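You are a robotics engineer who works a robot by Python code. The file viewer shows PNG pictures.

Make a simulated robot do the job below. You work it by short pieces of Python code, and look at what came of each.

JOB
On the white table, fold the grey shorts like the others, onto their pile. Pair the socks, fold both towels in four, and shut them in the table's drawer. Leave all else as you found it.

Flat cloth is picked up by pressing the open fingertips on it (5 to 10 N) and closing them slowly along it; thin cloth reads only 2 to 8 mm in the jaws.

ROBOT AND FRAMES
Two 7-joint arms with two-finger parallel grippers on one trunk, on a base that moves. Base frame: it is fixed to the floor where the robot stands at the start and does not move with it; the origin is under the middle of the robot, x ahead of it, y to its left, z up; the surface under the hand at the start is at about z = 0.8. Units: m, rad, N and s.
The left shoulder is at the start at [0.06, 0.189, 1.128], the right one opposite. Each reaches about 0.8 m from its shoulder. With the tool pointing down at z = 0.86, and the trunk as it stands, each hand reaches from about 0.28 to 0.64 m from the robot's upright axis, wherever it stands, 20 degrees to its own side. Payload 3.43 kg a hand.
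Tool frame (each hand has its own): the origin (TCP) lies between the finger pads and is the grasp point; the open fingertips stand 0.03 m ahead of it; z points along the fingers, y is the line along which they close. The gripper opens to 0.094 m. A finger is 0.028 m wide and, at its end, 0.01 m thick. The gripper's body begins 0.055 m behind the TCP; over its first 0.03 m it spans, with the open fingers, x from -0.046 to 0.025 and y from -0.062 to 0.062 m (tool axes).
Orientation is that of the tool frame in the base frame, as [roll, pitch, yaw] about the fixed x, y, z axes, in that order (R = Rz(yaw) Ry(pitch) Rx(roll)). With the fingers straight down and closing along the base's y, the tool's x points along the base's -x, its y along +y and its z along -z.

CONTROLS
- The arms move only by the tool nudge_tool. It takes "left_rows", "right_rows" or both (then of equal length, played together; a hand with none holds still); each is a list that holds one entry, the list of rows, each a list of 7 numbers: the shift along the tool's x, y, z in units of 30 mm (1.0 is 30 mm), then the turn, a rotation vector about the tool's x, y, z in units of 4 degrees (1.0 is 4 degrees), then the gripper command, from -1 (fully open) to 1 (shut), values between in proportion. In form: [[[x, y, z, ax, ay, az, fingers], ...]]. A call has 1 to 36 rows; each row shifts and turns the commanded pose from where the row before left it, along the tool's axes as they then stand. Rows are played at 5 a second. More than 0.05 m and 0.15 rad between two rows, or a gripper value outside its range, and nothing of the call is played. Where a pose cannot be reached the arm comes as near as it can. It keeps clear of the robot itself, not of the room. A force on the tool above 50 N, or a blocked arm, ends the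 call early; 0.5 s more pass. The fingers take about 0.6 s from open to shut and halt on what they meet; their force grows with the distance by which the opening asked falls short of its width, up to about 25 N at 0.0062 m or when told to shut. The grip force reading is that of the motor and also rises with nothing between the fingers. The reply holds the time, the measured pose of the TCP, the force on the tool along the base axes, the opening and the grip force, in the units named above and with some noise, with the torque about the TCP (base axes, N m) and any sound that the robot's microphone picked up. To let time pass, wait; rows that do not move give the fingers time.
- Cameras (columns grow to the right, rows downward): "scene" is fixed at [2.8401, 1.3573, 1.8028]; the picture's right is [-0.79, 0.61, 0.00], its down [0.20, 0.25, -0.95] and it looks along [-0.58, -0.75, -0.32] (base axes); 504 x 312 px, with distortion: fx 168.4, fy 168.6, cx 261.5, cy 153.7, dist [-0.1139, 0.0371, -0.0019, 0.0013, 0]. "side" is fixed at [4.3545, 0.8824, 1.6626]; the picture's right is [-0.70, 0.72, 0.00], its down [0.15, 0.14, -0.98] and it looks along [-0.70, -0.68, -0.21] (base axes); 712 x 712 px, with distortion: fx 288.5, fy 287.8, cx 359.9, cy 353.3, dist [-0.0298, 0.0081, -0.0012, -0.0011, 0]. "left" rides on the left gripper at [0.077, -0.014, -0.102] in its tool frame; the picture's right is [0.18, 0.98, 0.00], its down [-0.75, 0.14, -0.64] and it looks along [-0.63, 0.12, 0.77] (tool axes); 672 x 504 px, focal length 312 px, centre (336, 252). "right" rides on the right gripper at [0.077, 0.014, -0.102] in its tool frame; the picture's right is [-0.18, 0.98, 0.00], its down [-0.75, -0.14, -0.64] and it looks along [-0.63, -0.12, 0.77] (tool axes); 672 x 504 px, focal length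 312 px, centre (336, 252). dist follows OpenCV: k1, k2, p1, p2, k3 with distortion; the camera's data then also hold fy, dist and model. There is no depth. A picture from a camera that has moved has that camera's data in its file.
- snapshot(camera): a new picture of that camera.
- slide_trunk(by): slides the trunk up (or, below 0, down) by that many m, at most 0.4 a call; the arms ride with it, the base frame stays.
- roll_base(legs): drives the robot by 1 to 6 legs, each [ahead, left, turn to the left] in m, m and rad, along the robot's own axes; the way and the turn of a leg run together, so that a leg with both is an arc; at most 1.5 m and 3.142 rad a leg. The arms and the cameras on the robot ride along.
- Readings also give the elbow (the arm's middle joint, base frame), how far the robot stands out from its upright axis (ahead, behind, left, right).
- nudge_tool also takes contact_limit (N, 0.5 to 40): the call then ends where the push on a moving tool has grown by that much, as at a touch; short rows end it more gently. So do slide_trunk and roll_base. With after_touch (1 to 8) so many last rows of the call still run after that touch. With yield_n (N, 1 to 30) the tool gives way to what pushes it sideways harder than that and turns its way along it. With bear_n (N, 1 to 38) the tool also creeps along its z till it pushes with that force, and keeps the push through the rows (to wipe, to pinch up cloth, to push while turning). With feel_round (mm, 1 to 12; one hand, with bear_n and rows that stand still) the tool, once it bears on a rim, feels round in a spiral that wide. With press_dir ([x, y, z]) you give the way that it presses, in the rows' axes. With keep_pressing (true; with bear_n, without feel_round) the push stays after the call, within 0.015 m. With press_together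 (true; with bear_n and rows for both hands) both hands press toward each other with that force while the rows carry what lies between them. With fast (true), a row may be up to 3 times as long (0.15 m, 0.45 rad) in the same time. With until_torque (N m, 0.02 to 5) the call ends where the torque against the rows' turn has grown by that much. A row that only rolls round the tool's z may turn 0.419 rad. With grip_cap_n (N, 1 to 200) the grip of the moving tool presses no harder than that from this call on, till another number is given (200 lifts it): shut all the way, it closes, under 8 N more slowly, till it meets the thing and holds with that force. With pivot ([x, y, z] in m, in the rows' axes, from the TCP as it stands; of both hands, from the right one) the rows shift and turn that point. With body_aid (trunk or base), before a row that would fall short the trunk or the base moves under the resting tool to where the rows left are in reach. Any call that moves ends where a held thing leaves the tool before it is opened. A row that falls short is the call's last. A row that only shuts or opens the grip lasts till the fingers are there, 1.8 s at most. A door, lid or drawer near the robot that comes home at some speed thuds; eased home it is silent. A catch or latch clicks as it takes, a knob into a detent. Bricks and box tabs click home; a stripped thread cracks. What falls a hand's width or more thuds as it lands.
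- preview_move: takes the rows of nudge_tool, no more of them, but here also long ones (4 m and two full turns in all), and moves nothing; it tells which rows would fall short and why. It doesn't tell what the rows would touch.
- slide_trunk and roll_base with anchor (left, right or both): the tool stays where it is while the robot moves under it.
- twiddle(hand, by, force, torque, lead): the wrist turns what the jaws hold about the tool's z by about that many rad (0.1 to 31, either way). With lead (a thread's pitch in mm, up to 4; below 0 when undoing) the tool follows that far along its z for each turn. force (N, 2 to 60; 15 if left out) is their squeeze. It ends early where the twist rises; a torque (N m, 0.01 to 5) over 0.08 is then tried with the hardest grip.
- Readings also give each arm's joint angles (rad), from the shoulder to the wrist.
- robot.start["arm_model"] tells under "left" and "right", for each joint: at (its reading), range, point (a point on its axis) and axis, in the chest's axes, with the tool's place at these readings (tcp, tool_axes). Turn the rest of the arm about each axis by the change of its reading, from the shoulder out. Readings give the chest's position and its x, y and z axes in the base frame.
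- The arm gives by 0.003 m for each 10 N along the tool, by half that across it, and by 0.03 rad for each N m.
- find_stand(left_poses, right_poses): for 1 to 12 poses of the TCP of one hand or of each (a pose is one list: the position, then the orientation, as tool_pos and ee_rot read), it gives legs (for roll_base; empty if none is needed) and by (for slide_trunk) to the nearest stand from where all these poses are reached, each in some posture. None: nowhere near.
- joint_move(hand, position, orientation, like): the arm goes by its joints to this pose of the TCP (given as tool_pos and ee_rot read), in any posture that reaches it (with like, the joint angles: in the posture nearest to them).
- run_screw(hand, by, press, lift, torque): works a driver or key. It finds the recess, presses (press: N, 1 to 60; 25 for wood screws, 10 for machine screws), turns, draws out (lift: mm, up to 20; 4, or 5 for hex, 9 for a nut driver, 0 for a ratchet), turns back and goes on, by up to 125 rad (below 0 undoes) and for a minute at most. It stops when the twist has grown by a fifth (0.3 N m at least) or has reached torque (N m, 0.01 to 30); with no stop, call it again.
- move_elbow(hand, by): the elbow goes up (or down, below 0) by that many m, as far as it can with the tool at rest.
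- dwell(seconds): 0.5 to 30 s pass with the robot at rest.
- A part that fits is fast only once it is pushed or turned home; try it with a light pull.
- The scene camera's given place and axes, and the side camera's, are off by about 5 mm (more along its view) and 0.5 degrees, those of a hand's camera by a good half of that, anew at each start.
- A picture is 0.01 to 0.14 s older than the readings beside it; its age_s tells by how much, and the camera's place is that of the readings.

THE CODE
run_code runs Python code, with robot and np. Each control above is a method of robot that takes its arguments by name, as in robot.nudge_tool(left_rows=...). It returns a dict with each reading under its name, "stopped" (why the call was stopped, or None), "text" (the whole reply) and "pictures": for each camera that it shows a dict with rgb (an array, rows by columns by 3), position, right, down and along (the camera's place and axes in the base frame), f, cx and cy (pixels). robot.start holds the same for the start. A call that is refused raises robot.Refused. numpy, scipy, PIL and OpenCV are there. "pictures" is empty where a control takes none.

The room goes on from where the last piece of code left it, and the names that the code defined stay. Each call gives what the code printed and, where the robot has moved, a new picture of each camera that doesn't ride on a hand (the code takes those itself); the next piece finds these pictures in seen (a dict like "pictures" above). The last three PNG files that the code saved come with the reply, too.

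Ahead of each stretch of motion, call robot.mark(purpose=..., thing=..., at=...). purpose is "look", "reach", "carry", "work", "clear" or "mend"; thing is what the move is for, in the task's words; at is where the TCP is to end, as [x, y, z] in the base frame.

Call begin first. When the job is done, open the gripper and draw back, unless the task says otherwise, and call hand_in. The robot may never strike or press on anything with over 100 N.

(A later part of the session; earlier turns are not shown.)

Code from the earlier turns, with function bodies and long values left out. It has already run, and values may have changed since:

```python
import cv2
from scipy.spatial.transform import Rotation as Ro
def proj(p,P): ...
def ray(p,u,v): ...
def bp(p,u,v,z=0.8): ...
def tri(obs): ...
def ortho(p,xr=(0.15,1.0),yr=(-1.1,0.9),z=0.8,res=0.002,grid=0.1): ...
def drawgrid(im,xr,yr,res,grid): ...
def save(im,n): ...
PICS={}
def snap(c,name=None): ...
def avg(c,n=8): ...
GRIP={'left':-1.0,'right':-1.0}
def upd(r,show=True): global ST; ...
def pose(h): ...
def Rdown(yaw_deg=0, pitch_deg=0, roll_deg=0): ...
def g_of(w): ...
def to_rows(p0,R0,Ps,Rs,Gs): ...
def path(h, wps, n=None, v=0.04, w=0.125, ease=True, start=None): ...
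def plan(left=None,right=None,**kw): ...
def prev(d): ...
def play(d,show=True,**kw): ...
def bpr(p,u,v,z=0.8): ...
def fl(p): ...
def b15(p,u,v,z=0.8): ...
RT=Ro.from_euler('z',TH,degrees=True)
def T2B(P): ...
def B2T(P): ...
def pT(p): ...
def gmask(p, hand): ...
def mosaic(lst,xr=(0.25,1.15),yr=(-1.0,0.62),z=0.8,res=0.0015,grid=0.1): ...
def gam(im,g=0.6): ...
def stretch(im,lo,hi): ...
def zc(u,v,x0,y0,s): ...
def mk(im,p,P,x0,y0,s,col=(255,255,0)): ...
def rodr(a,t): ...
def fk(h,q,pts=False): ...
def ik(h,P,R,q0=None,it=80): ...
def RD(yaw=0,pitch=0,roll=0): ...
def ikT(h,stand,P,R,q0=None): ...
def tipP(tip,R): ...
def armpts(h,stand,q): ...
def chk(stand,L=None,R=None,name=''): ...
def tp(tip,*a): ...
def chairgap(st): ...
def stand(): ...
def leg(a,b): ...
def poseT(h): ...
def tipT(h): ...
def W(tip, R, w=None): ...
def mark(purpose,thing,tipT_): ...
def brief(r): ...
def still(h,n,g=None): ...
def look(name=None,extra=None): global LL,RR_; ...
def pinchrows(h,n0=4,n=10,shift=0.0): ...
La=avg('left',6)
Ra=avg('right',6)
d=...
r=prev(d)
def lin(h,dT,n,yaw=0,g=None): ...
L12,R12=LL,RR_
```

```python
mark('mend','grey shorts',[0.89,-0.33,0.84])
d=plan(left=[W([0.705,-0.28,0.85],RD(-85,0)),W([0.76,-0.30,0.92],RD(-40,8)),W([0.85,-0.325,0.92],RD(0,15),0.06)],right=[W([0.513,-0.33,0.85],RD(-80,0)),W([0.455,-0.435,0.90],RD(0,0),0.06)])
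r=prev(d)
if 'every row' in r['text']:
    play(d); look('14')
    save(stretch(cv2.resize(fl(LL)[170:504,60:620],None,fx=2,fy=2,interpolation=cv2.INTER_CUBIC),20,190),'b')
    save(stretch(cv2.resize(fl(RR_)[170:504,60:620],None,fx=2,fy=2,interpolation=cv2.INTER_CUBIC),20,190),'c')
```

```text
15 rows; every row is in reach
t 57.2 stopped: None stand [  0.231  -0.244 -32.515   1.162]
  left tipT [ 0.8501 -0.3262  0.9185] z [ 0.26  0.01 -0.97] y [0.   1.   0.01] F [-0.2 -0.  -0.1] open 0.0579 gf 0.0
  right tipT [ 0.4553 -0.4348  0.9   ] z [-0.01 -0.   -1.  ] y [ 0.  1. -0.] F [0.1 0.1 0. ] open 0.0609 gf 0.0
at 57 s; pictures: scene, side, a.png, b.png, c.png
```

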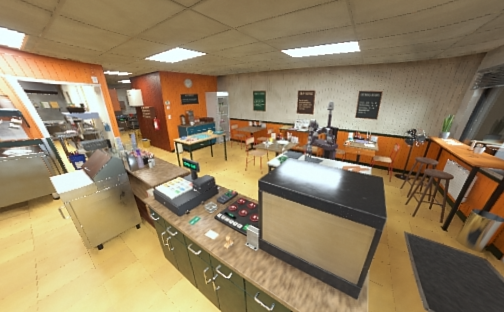

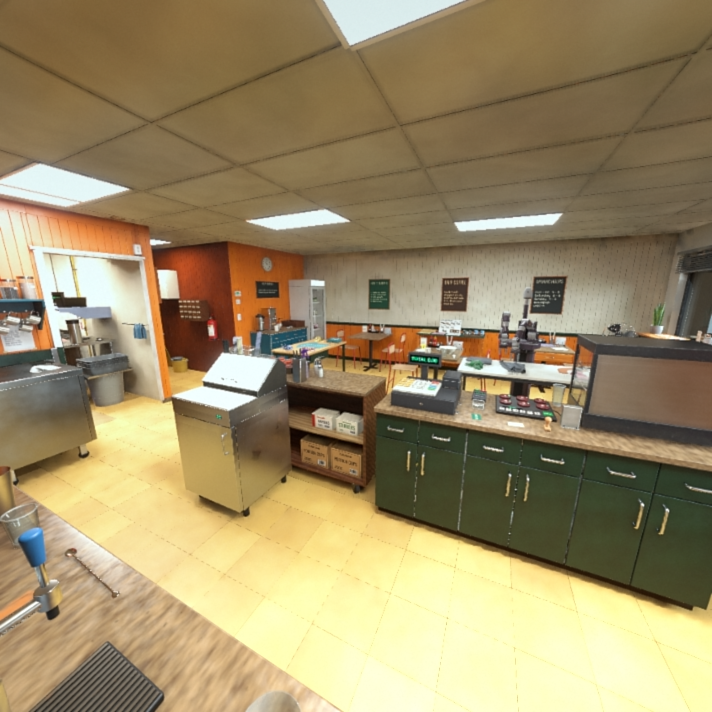

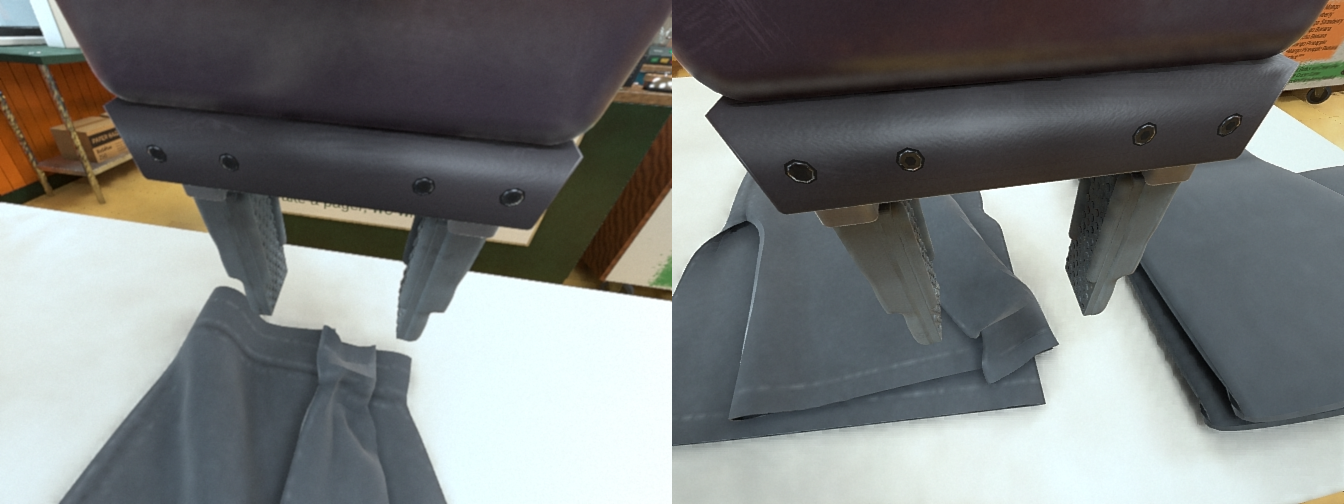

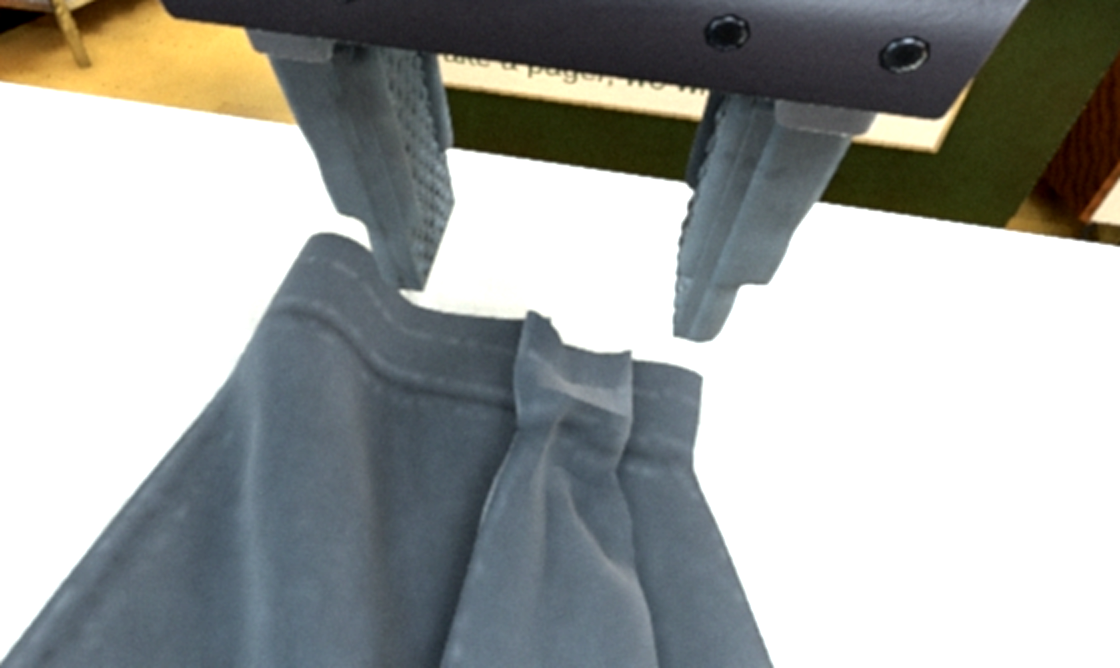

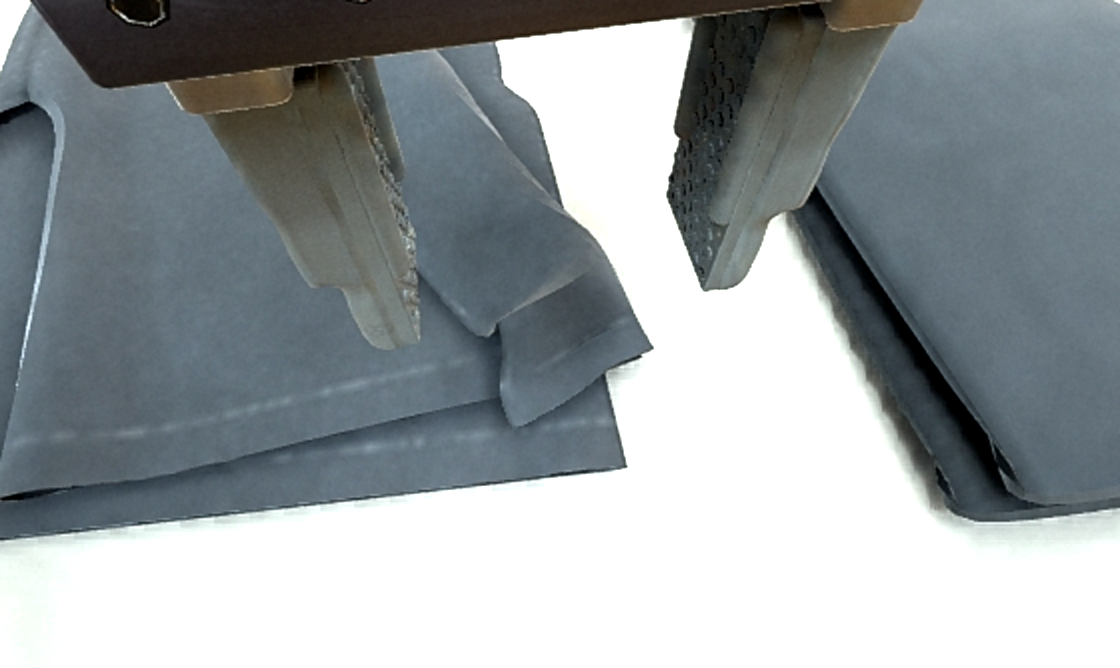

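```python
def F(u,v): return (671-u,503-v)
def triT(obs):
    X,e=tri([(p,*F(u,v)) for p,u,v in obs]); return B2T(X).round(4),np.round(np.abs(e).max(),1)
def bT(p,u,v,z): return B2T(bpr(p,u,v,z)).round(4)
L13=PICS['L13'];L14=PICS['L14'];R14=PICS['R14'];R13=PICS['R13']
save(stretch(cv2.resize(fl(L13)[90:290,0:260],None,fx=4,fy=4,interpolation=cv2.INTER_CUBIC),20,190),'b')
print(triT([(L13,12,118),(L14,325,326)]))
print('hem corner (old)',[bT(Ra,992/3,692/3+190,z) for z in(0.81,0.82,0.83)])
for n,q in [('corner',(318,383)),('pleat',(302,337)),('crease end',(386,344)),('bot corner',(373,403)),('top inner',(58,418)),('notch bot',(310,212))]:
    print(n,[bT(R14,*q,z) for z in(0.805,0.815,0.825)])
for n,q in [('wcorner',(325,326)),('crease',(375,346)),('bot corner',(410,358)),('edge',(318,382)),('edge',(300,430)),('edge',(282,500))]:
    print(n,[bT(L14,*q,z) for z in(0.808,0.825,0.84)])
save(np.hstack([ortho(pT(L14),(0.75,1.0),(-0.43,-0.17),0.815,0.0005,0.05),ortho(pT(R14),(0.4,0.65),(-0.53,-0.2),0.81,0.0005,0.05)]),'c')
```

```text
(array([ 0.8761, -0.3172,  0.8668]), np.float64(7.3))
hem corner (old) [array([ 0.4549, -0.4615,  0.81  ]), array([ 0.4532, -0.4607,  0.82  ]), array([ 0.4514, -0.4598,  0.83  ])]
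corner [array([ 0.4476, -0.4209,  0.805 ]), array([ 0.4446, -0.4208,  0.815 ]), array([ 0.4415, -0.4208,  0.825 ])]
pleat [array([ 0.4835, -0.414 ,  0.805 ]), array([ 0.4789, -0.4142,  0.815 ]), array([ 0.4742, -0.4144,  0.825 ])]
crease end [array([ 0.4662, -0.4758,  0.805 ]), array([ 0.4623, -0.4733,  0.815 ]), array([ 0.4585, -0.4708,  0.825 ])]
bot corner [array([ 0.428 , -0.4553,  0.805 ]), array([ 0.4258, -0.4537,  0.815 ]), array([ 0.4236, -0.4521,  0.825 ])]
top inner [array([ 0.4572, -0.2508,  0.805 ]), array([ 0.4538, -0.2582,  0.815 ]), array([ 0.4503, -0.2656,  0.825 ])]
notch bot [array([ 0.6205, -0.4388,  0.805 ]), array([ 0.6098, -0.438 ,  0.815 ]), array([ 0.5991, -0.4371,  0.825 ])]
wcorner [array([ 0.9294, -0.3065,  0.808 ]), array([ 0.9148, -0.3092,  0.825 ]), array([ 0.9019, -0.3115,  0.84  ])]
crease [array([ 0.9168, -0.3528,  0.808 ]), array([ 0.9031, -0.3518,  0.825 ]), array([ 0.8911, -0.351 ,  0.84  ])]
bot corner [array([ 0.9107, -0.3823,  0.808 ]), array([ 0.8976, -0.379 ,  0.825 ]), array([ 0.8859, -0.3761,  0.84  ])]
edge [array([ 0.8744, -0.3125,  0.808 ]), array([ 0.864 , -0.3146,  0.825 ]), array([ 0.8549, -0.3165,  0.84  ])]
edge [array([ 0.838 , -0.3083,  0.808 ]), array([ 0.8304, -0.3108,  0.825 ]), array([ 0.8238, -0.313 ,  0.84  ])]
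edge [array([ 0.7992, -0.3084,  0.808 ]), array([ 0.7947, -0.3109,  0.825 ]), array([ 0.7907, -0.3131,  0.84  ])]
at 57 s; pictures: b.png, c.png
```

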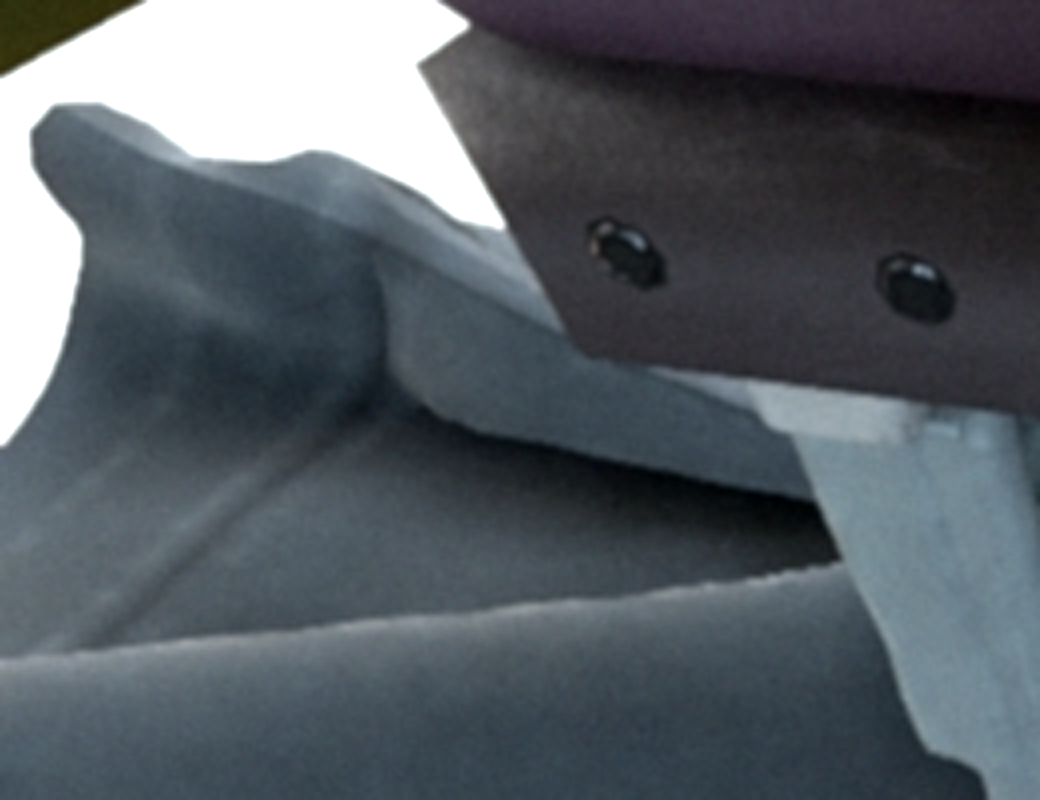

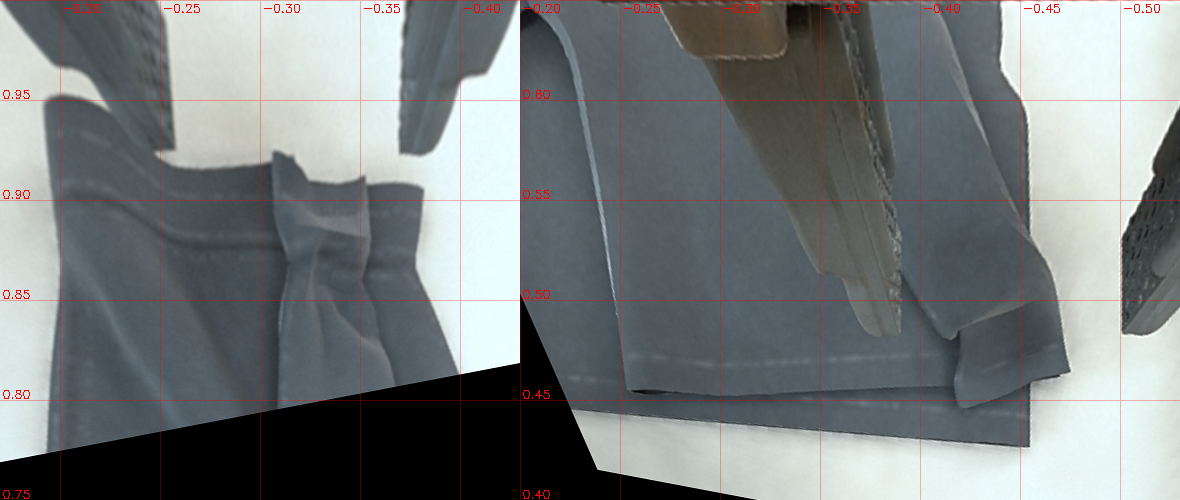

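```python
print([bT(L13,12,118,z) for z in(0.82,0.83,0.84,0.85)])
RLh=RD(0,0,-40);RRh=RD(10,0,-40)
d=plan(left=[W([0.885,-0.312,0.872],RLh,0.036)],right=[W([0.468,-0.395,0.858],RRh,0.036)],v=0.03)
r=prev(d)
if 'every row' in r['text']:
    play(d); look('15')
    save(stretch(cv2.resize(fl(LL)[170:504,60:620],None,fx=2,fy=2,interpolation=cv2.INTER_CUBIC),20,190),'b')
    save(stretch(cv2.resize(fl(RR_)[170:504,60:620],None,fx=2,fy=2,interpolation=cv2.INTER_CUBIC),20,190),'c')
```

```text
[array([ 0.9852, -0.3896,  0.82  ]), array([ 0.9608, -0.374 ,  0.83  ]), array([ 0.9364, -0.3583,  0.84  ]), array([ 0.912 , -0.3426,  0.85  ])]
7 rows; right hand would fall short: row 4, 5, 6, 7 (row 4: the arm would meet the robot's body; short by 0.006 m and 0.052 rad; the last pose is in reach with the trunk moved by -0.15 m; with body_aid the robot looks for a place from which the rows are in reach)
at 57 s; pictures: scene, side
```

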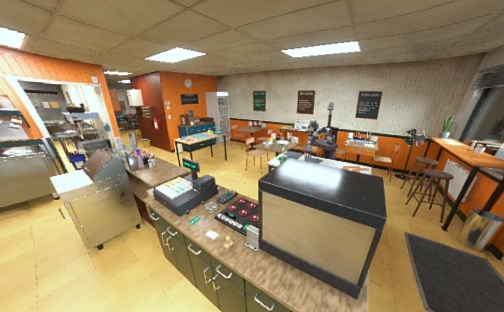

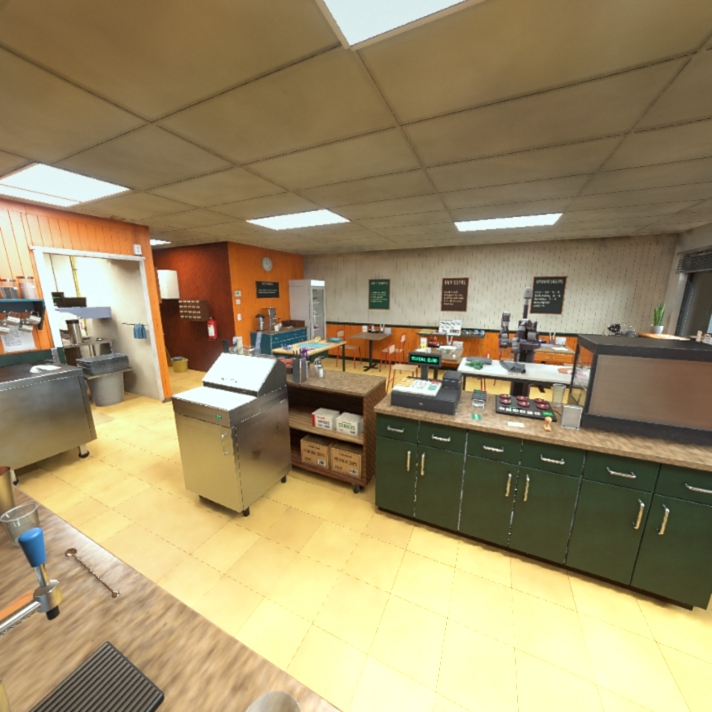

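```python
def toCur(st,wp):
    s=stand(); P=B2T(wp[0]); R=RT.inv()*wp[1]; Rd=Ro.from_euler('z',s[2]-st[2],degrees=True)
    P2=Rd.apply(P-[st[0],st[1],st[3]])+[s[0],s[1],s[3]]
    return (T2B(P2),RT*Rd*R,wp[2])
def prevAt(st,left=None,right=None):
    # one long row per waypoint
    d={}
    for h,w in(('left',left),('right',right)):
        if w:
            w=[toCur(st,x) for x in w]; p,R=pose(h); d[h]=to_rows(p,R,[x[0] for x in w],[x[1] for x in w],[GRIP[h]]*len(w))
    try:
        r=robot.preview_move(**{h+'_rows':[d[h]] for h in d}); print(st,r['text'].replace('with body_aid the robot looks for a place from which the rows are in reach','')[:600])
    except Exception as e: print(st,'refused',e)
Lw=[W([0.885,-0.312,0.872],RLh),W([0.892,-0.345,0.83],RLh),W([0.885,-0.29,0.93],RD(0,10,-25)),W([0.885,-0.235,0.975],RD(0,15,-10)),W([0.885,-0.32,0.93],RD(0,25,0)),W([0.89,-0.365,0.83],RD(0,25,15))]
Rw=[W([0.468,-0.395,0.858],RRh),W([0.465,-0.435,0.822],RRh),W([0.465,-0.36,0.96],RD(0,0,-10)),W([0.465,-0.25,1.07],RD(0,0,15)),W([0.465,-0.37,1.0],RD(0,0,35)),W([0.45,-0.445,0.83],RD(0,0,45))]
for st in [(0.24,-0.12,-33,1.2),(0.24,-0.15,-33,1.22),(0.25,-0.15,-33,1.25),(0.22,-0.10,-33,1.2),(0.23,-0.05,-33,1.2),(0.25,-0.10,-42,1.2),(0.25,-0.14,-45,1.2)]:
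    prevAt(st,Lw,Rw)
```

```text
(0.24, -0.12, -33, 1.2) left hand would fall short: row 6 (row 6: joint 6 at its end (1 is at the shoulder); short by 0.018 m and 0.035 rad; the last pose is in reach with the trunk moved by -0.05 m; )
(0.24, -0.15, -33, 1.22) every row is in reach
(0.25, -0.15, -33, 1.25) every row is in reach
(0.22, -0.1, -33, 1.2) left hand would fall short: row 6 (row 6: joint 6 at its end (1 is at the shoulder); short by 0.048 m and 0.122 rad; no clear posture reaches the last pose from here; it does with the base 0.1 m ahead and 0.0 to the left; it does with the tool turned by [-0.209, -0.419, -0.244] rad about the base axes; )
right hand would fall short: row 6 (row 6: joint 6 at its end (1 is at the shoulder); short by 0.036 m and 0.035 rad; another posture of the arm reaches the last pose; )
(0.23, -0.05, -33, 1.2) left hand would fall short: row 2, 6 (row 2: joint 6 at its end (1 is at the shoulder); short by 0.019 m and 0.0 rad; no clear posture reaches the last pose from here; it does with the base 0.1 m ahead and 0.0 to the left and the trunk moved by -0.15; )
right hand would fall short: row 5, 6 (row 5: joint 6 at its end (1 is at the shoulder); short by 0.009 m and 0.017 rad; another posture of the arm reaches the last pose; )
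(0.25, -0.1, -42, 1.2) right hand would fall short: row 6 (row 6: joint 6 at its end (1 is at the shoulder); short by 0.057 m and 0.052 rad; another posture of the arm reaches the last pose; )
(0.25, -0.14, -45, 1.2) right hand would fall short: row 6 (row 6: joint 6 at its end (1 is at the shoulder); short by 0.005 m and 0.0 rad; another posture of the arm reaches the last pose; )
at 57 s; pictures: scene, side
```

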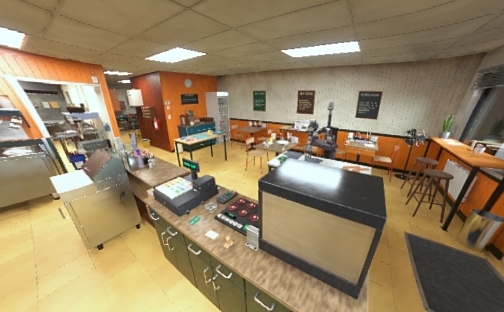

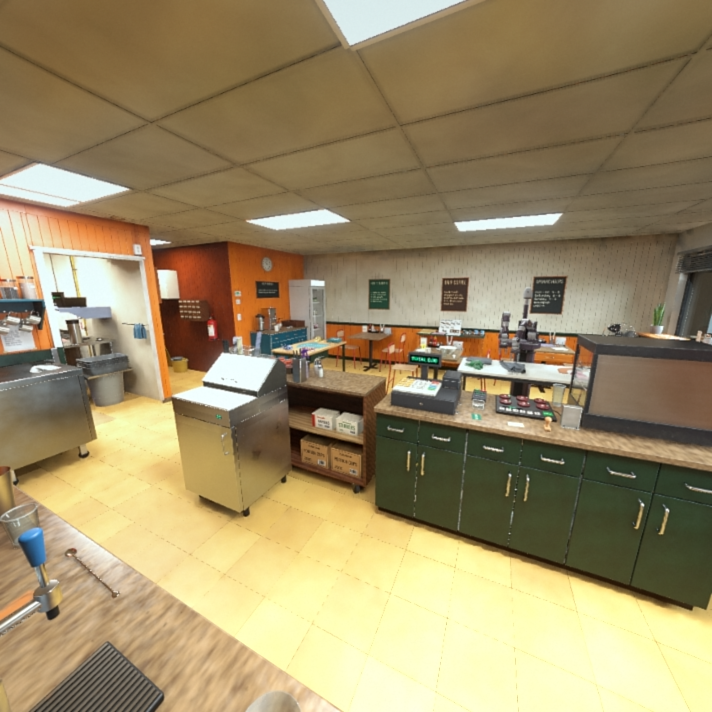

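```python
upd(robot.roll_base(legs=[leg(stand(),(0.246,-0.152,-33))]),False)
upd(robot.slide_trunk(by=0.06))
d=plan(left=[W([0.885,-0.312,0.872],RLh,0.036)],right=[W([0.468,-0.395,0.858],RRh,0.036)],v=0.03)
r=prev(d)
def zoom2(lo=20,hi=190):
    save(stretch(cv2.resize(fl(LL)[170:504,60:620],None,fx=2,fy=2,interpolation=cv2.INTER_CUBIC),lo,hi),'b')
    save(stretch(cv2.resize(fl(RR_)[170:504,60:620],None,fx=2,fy=2,interpolation=cv2.INTER_CUBIC),lo,hi),'c')
if 'every row' in r['text']:
    play(d); look('15'); zoom2()
```

```text
t 60.2 stopped: None stand [  0.246  -0.154 -32.97    1.221]
  left tipT [ 0.8633 -0.2397  0.9776] z [ 0.26  0.   -0.97] y [0.01 1.   0.01] F [ 0.1 -0.6 -0.2] open 0.0579 gf 0.0
  right tipT [ 0.4686 -0.3457  0.9593] z [-0.01 -0.   -1.  ] y [ 0.01  1.   -0.  ] F [-0.1  0.   0.2] open 0.0609 gf 0.0
7 rows; every row is in reach
t 63.2 stopped: None stand [  0.246  -0.153 -32.97    1.218]
  left tipT [ 0.8846 -0.3112  0.8725] z [-0.   -0.64 -0.77] y [ 0.    0.77 -0.64] F [-0.4  0.4  0.8] open 0.0352 gf 0.1
  right tipT [ 0.4672 -0.3941  0.858 ] z [ 0.11 -0.63 -0.77] y [-0.13  0.76 -0.64] F [-0.1 -0.2 -0.1] open 0.0349 gf 0.1
at 63 s; pictures: scene, side, a.png, b.png, c.png
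```

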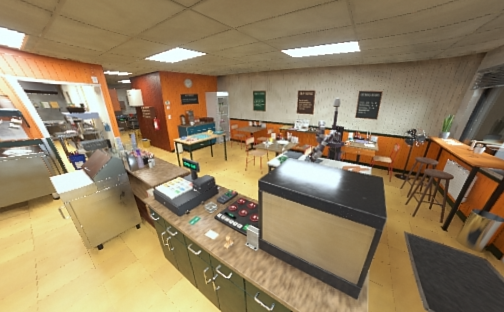

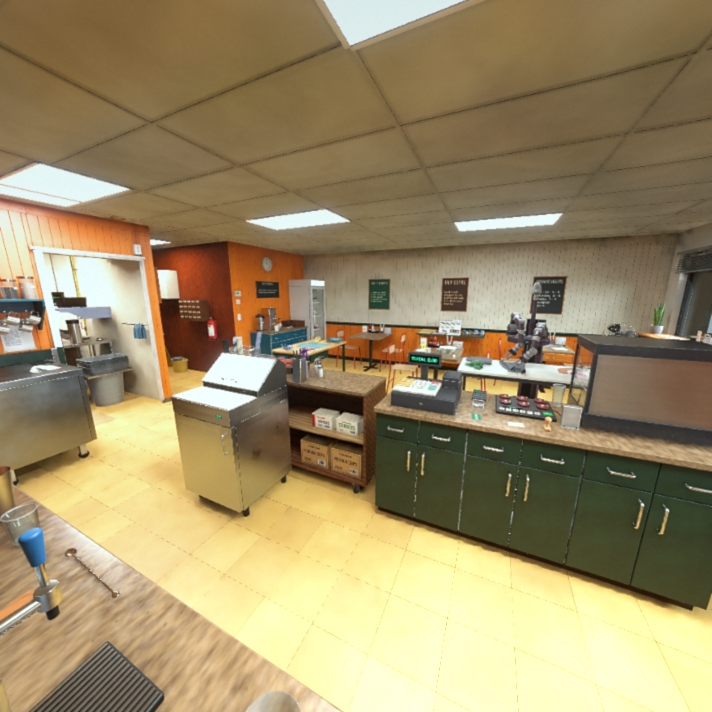

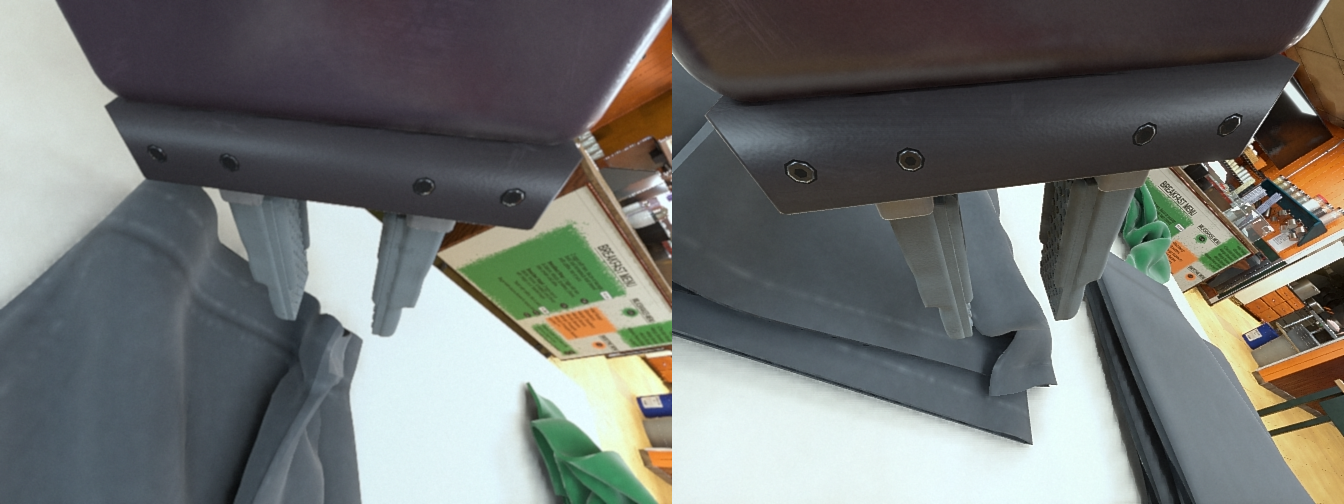

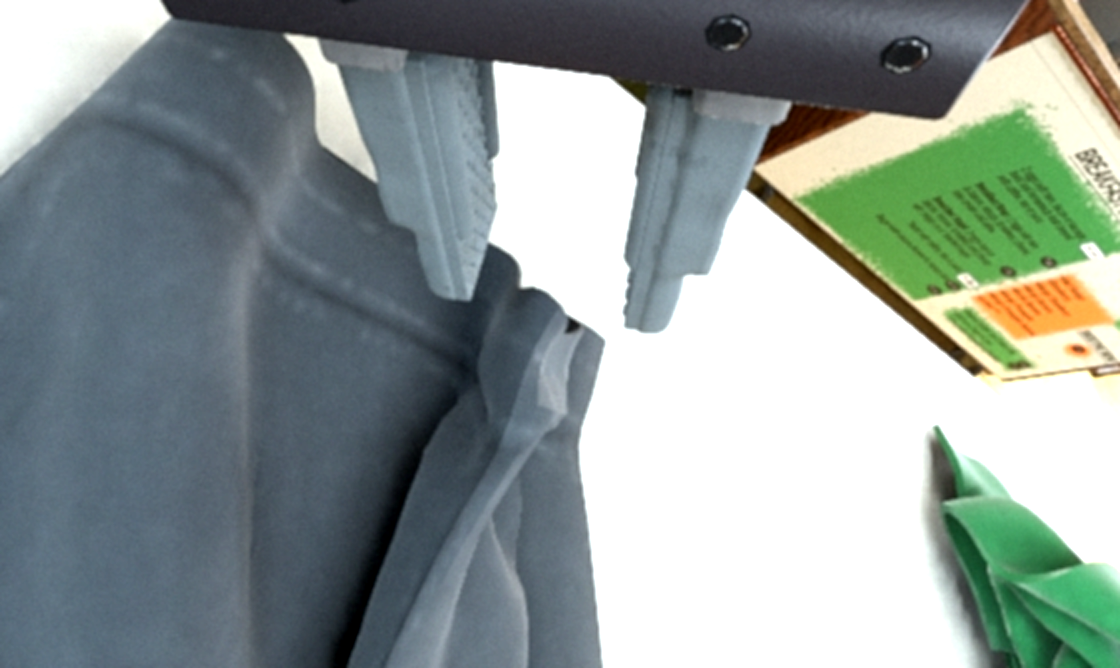

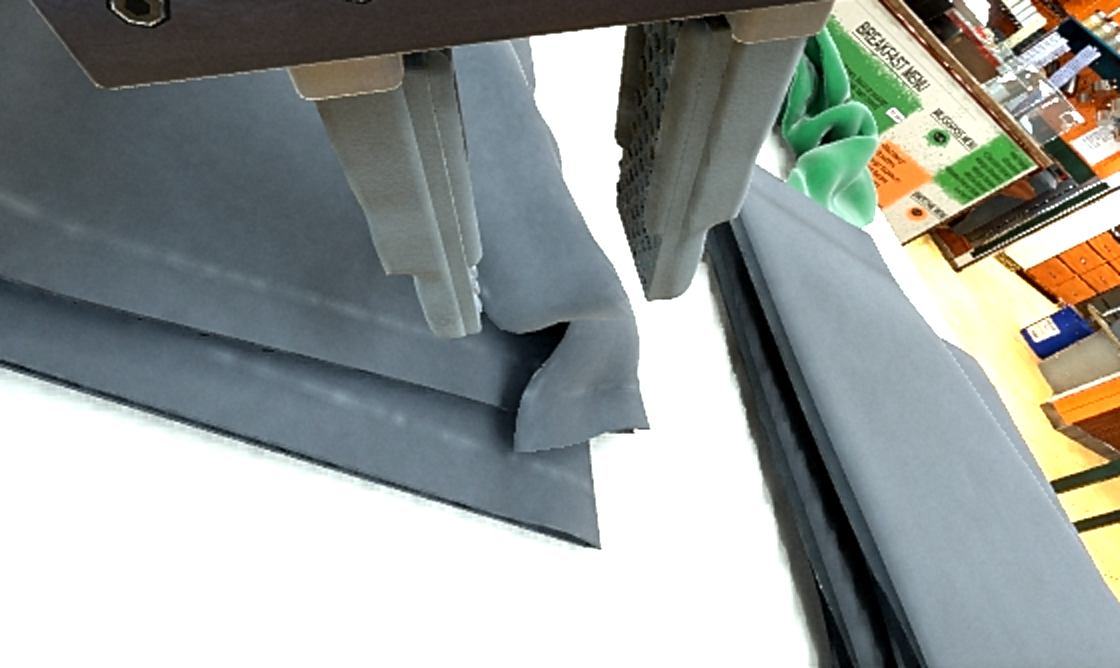

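```python
L15=PICS['L15'];R15=PICS['R15']
def z2(u,v): return ((u+.5)/2-.5+60,(v+.5)/2-.5+170)
for n,a,b in [('ear corner',(518,427),(516,451)),('pleat',(498,322),(570,322)),('crease end',(652,348),(648,428)),('bot corner',(626,467),(600,547)),('edge low',(484,336),(520,333))]:
    print(n,triT([(R14,*z2(*a)),(R15,*z2(*b))]))
for n,a,b in [('wcorner',(530,312),(563,315)),('wcorner2',(530,312),(535,288)),('bot corner',(702,376),(604,340)),('bot wb',(693,465),(578,452)),('edge at band',(518,428),(520,415))]:
    print(n,triT([(L14,*z2(*a)),(L15,*z2(*b))]))
print(triT([(L13,20,116),(L15,*z2(563,315))]),triT([(L13,10,126),(L15,*z2(535,288))]))
print(triT([(L13,95,180),(L15,*z2(472,378))]))
```

```text
ear corner (array([ 0.4464, -0.4215,  0.8063]), np.float64(1.0))
pleat (array([ 0.4727, -0.4199,  0.8347]), np.float64(1.1))
crease end (array([ 0.4638, -0.4745,  0.8103]), np.float64(0.9))
bot corner (array([ 0.4282, -0.4558,  0.8008]), np.float64(1.0))
edge low (array([ 0.4758, -0.4143,  0.8184]), np.float64(1.6))
wcorner (array([ 0.8726, -0.3167,  0.8744]), np.float64(0.3))
wcorner2 (array([ 0.8824, -0.3148,  0.8629]), np.float64(0.2))
bot corner (array([ 0.9082, -0.3822,  0.8129]), np.float64(0.9))
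bot wb (array([ 0.8672, -0.3775,  0.8143]), np.float64(0.9))
edge at band (array([ 0.8493, -0.3202,  0.8564]), np.float64(8.5))
(array([ 0.8802, -0.326 ,  0.862 ]), np.float64(0.3)) (array([ 0.885 , -0.3197,  0.8583]), np.float64(2.8))
(array([ 0.8723, -0.3318,  0.8166]), np.float64(2.5))
at 63 s; pictures: none, as the robot has not moved
```

```python
RRh=RD(8,0,-47)
d=plan(left=[W([0.871,-0.329,0.849],RLh)],right=[W([0.463,-0.402,0.832],RRh),W([0.465,-0.420,0.8285],RRh),W([0.467,-0.443,0.8285],RRh)],v=0.012)
r=prev(d)
if 'every row' in r['text']:
    play(d); look('16'); zoom2()
```

```text
7 rows; every row is in reach
t 65.1 stopped: None stand [  0.246  -0.153 -32.97    1.221]
  left tipT [ 0.8715 -0.329   0.8493] z [-0.   -0.64 -0.77] y [ 0.    0.77 -0.64] F [-0.3  0.7  0.8] open 0.0352 gf 0.0
  right tipT [ 0.4667 -0.4438  0.8287] z [ 0.1  -0.72 -0.68] y [-0.1   0.68 -0.73] F [-0.  -0.1  0. ] open 0.0349 gf 0.1
at 65 s; pictures: scene, side, a.png, b.png, c.png
```

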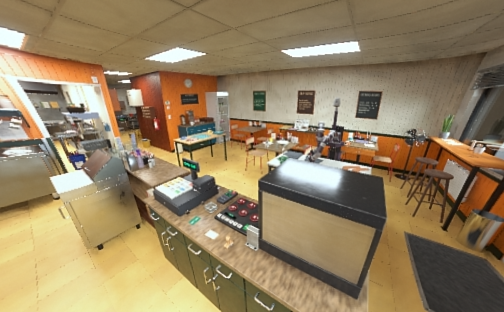

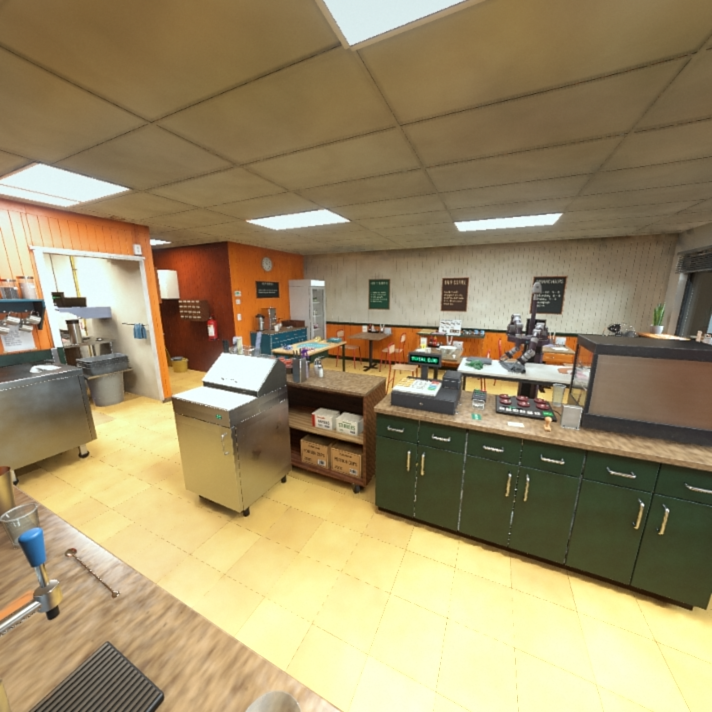

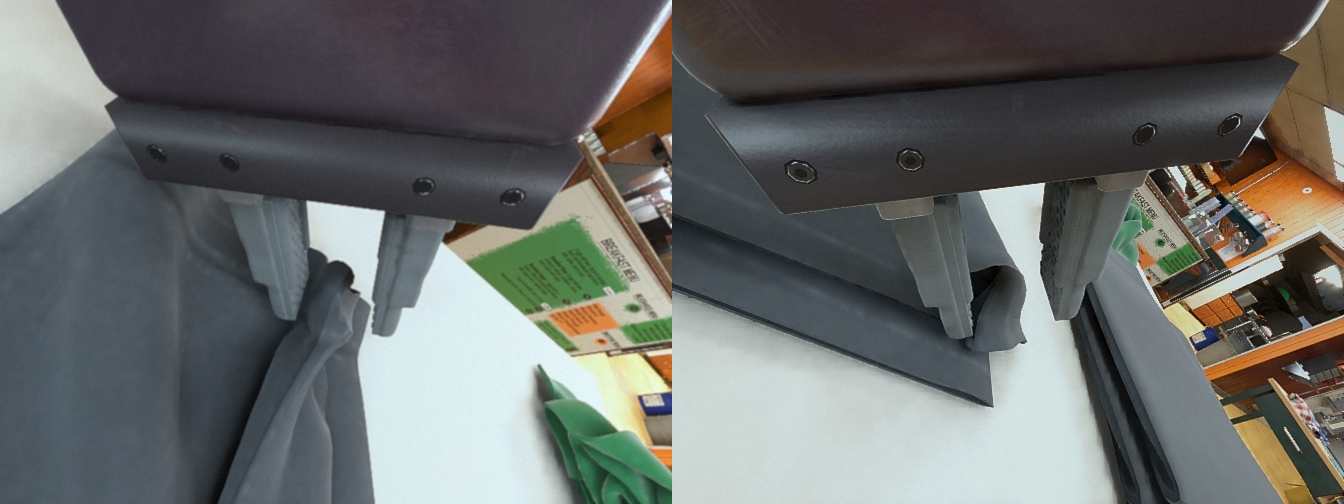

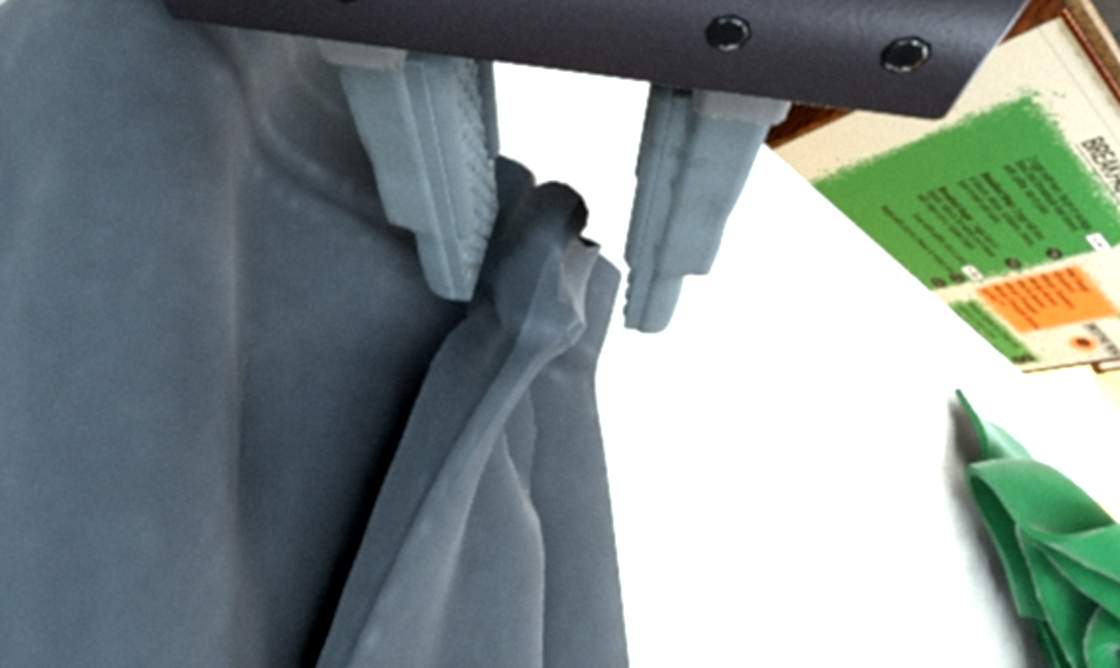

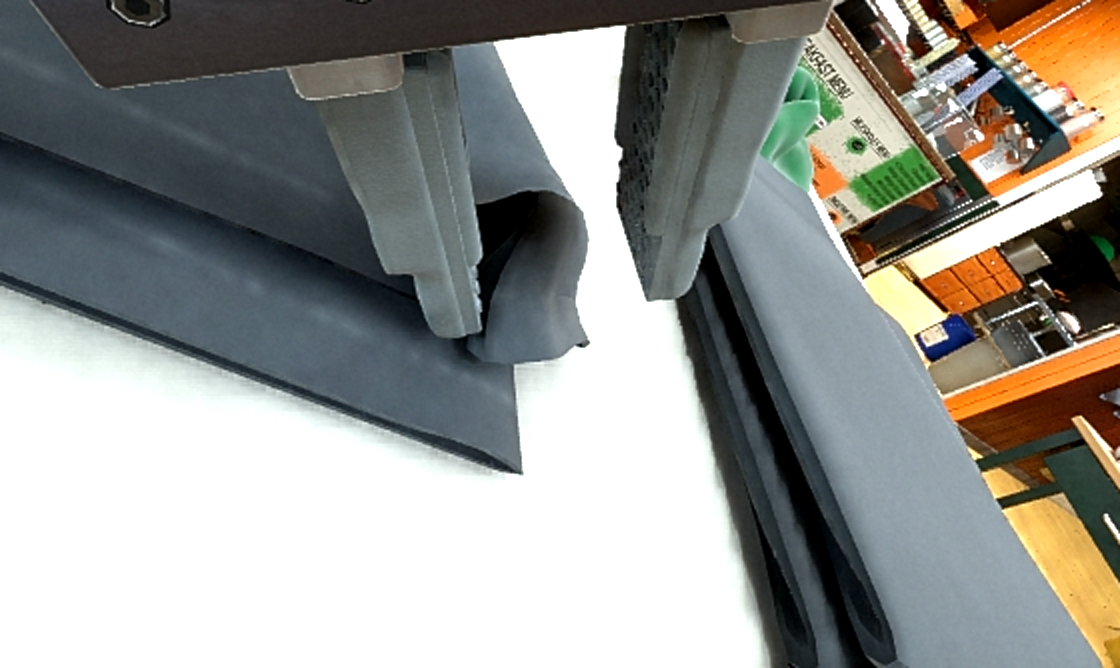

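```python
L16=PICS['L16'];R16=PICS['R16']
def inTool(h,XT):
    p,R=poseT(h); return (R.inv().apply(np.array(XT)-p)-[0,0,0.03]).round(4)
for n,a,b in [('top',(535,288),(553,182)),('corner',(563,315),(583,230)),('ridge',(565,412),(583,325)),('bot corner',(604,340),(621,275)),('fork',(490,520),(502,432)),('crease',(582,328),(599,243))]:
    X,e=triT([(L15,*z2(*a)),(L16,*z2(*b))]); print(n,X,e,'rel tip',inTool('left',X))
a=stretch(cv2.resize(fl(avg('left'))[230:380,260:410],None,fx=6,fy=6,interpolation=cv2.INTER_CUBIC),30,170)
save(a,'b')
```

```text
top [ 0.8849 -0.3175  0.8594] 0.7 rel tip [-0.0134  0.0024 -0.0151]
corner [ 0.8946 -0.3439  0.8386] 1.3 rel tip [-0.0231 -0.0044  0.0178]
ridge [ 0.8659 -0.3484  0.841 ] 0.3 rel tip [ 0.0056 -0.0094  0.0189]
bot corner [ 0.9128 -0.3885  0.8069] 0.7 rel tip [-0.0413 -0.0182  0.0708]
fork [ 0.8355 -0.3364  0.8331] 0.1 rel tip [0.036  0.0048 0.0172]
crease [ 0.8927 -0.35    0.8402] 0.2 rel tip [-0.0212 -0.0101  0.0205]
at 65 s; pictures: b.png
```

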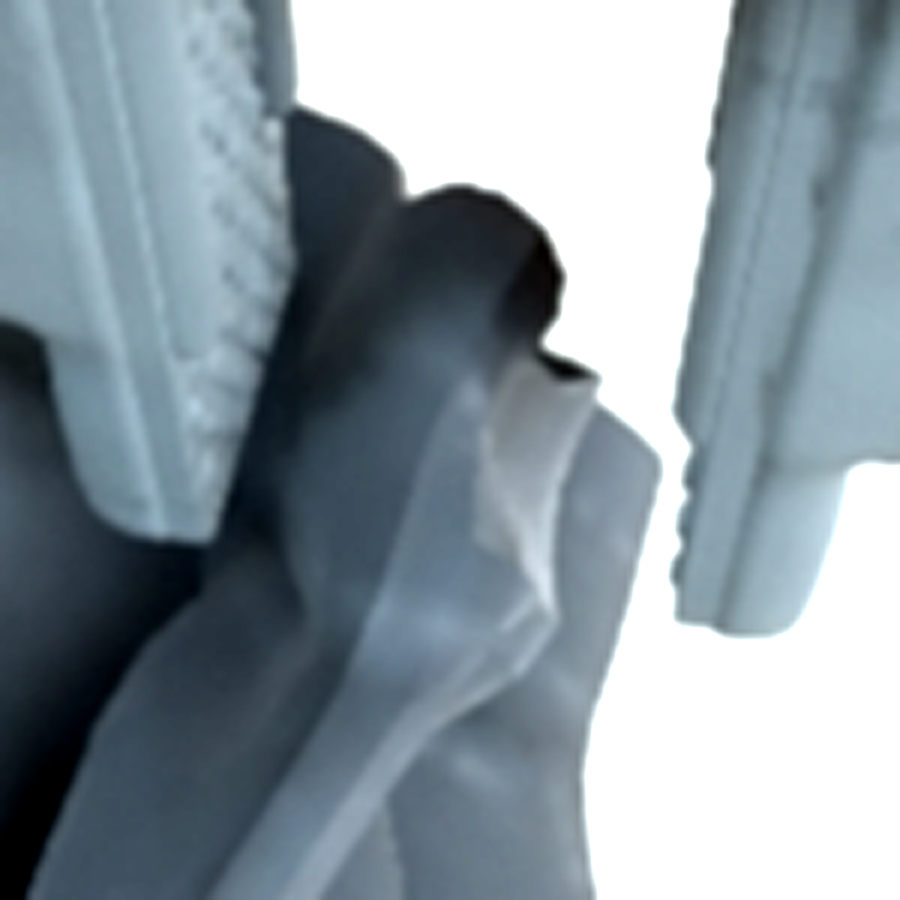

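```python
d=plan(left=[W([0.878,-0.338,0.8385],RLh)],v=0.012)
n=len(d['left'])
d['right']=still('right',n)
for h in d: d[h]+= [[0,0,0,0,0,0,float(g)] for g in (0.55,0.8,1,1,1)]
play(d); look('17'); zoom2()
```

```text
t 72.6 stopped: None stand [  0.246  -0.153 -32.97    1.221]
  left tipT [ 0.8773 -0.3383  0.839 ] z [-0.   -0.64 -0.77] y [ 0.    0.77 -0.64] F [-0.  -0.1  0.9] open 0.0062 gf 24.5
  right tipT [ 0.4669 -0.4437  0.8285] z [ 0.1  -0.73 -0.68] y [-0.1   0.67 -0.73] F [ 0.  -0.2 -0.1] open 0.0025 gf 10.5
at 73 s; pictures: scene, side, a.png, b.png, c.png
```

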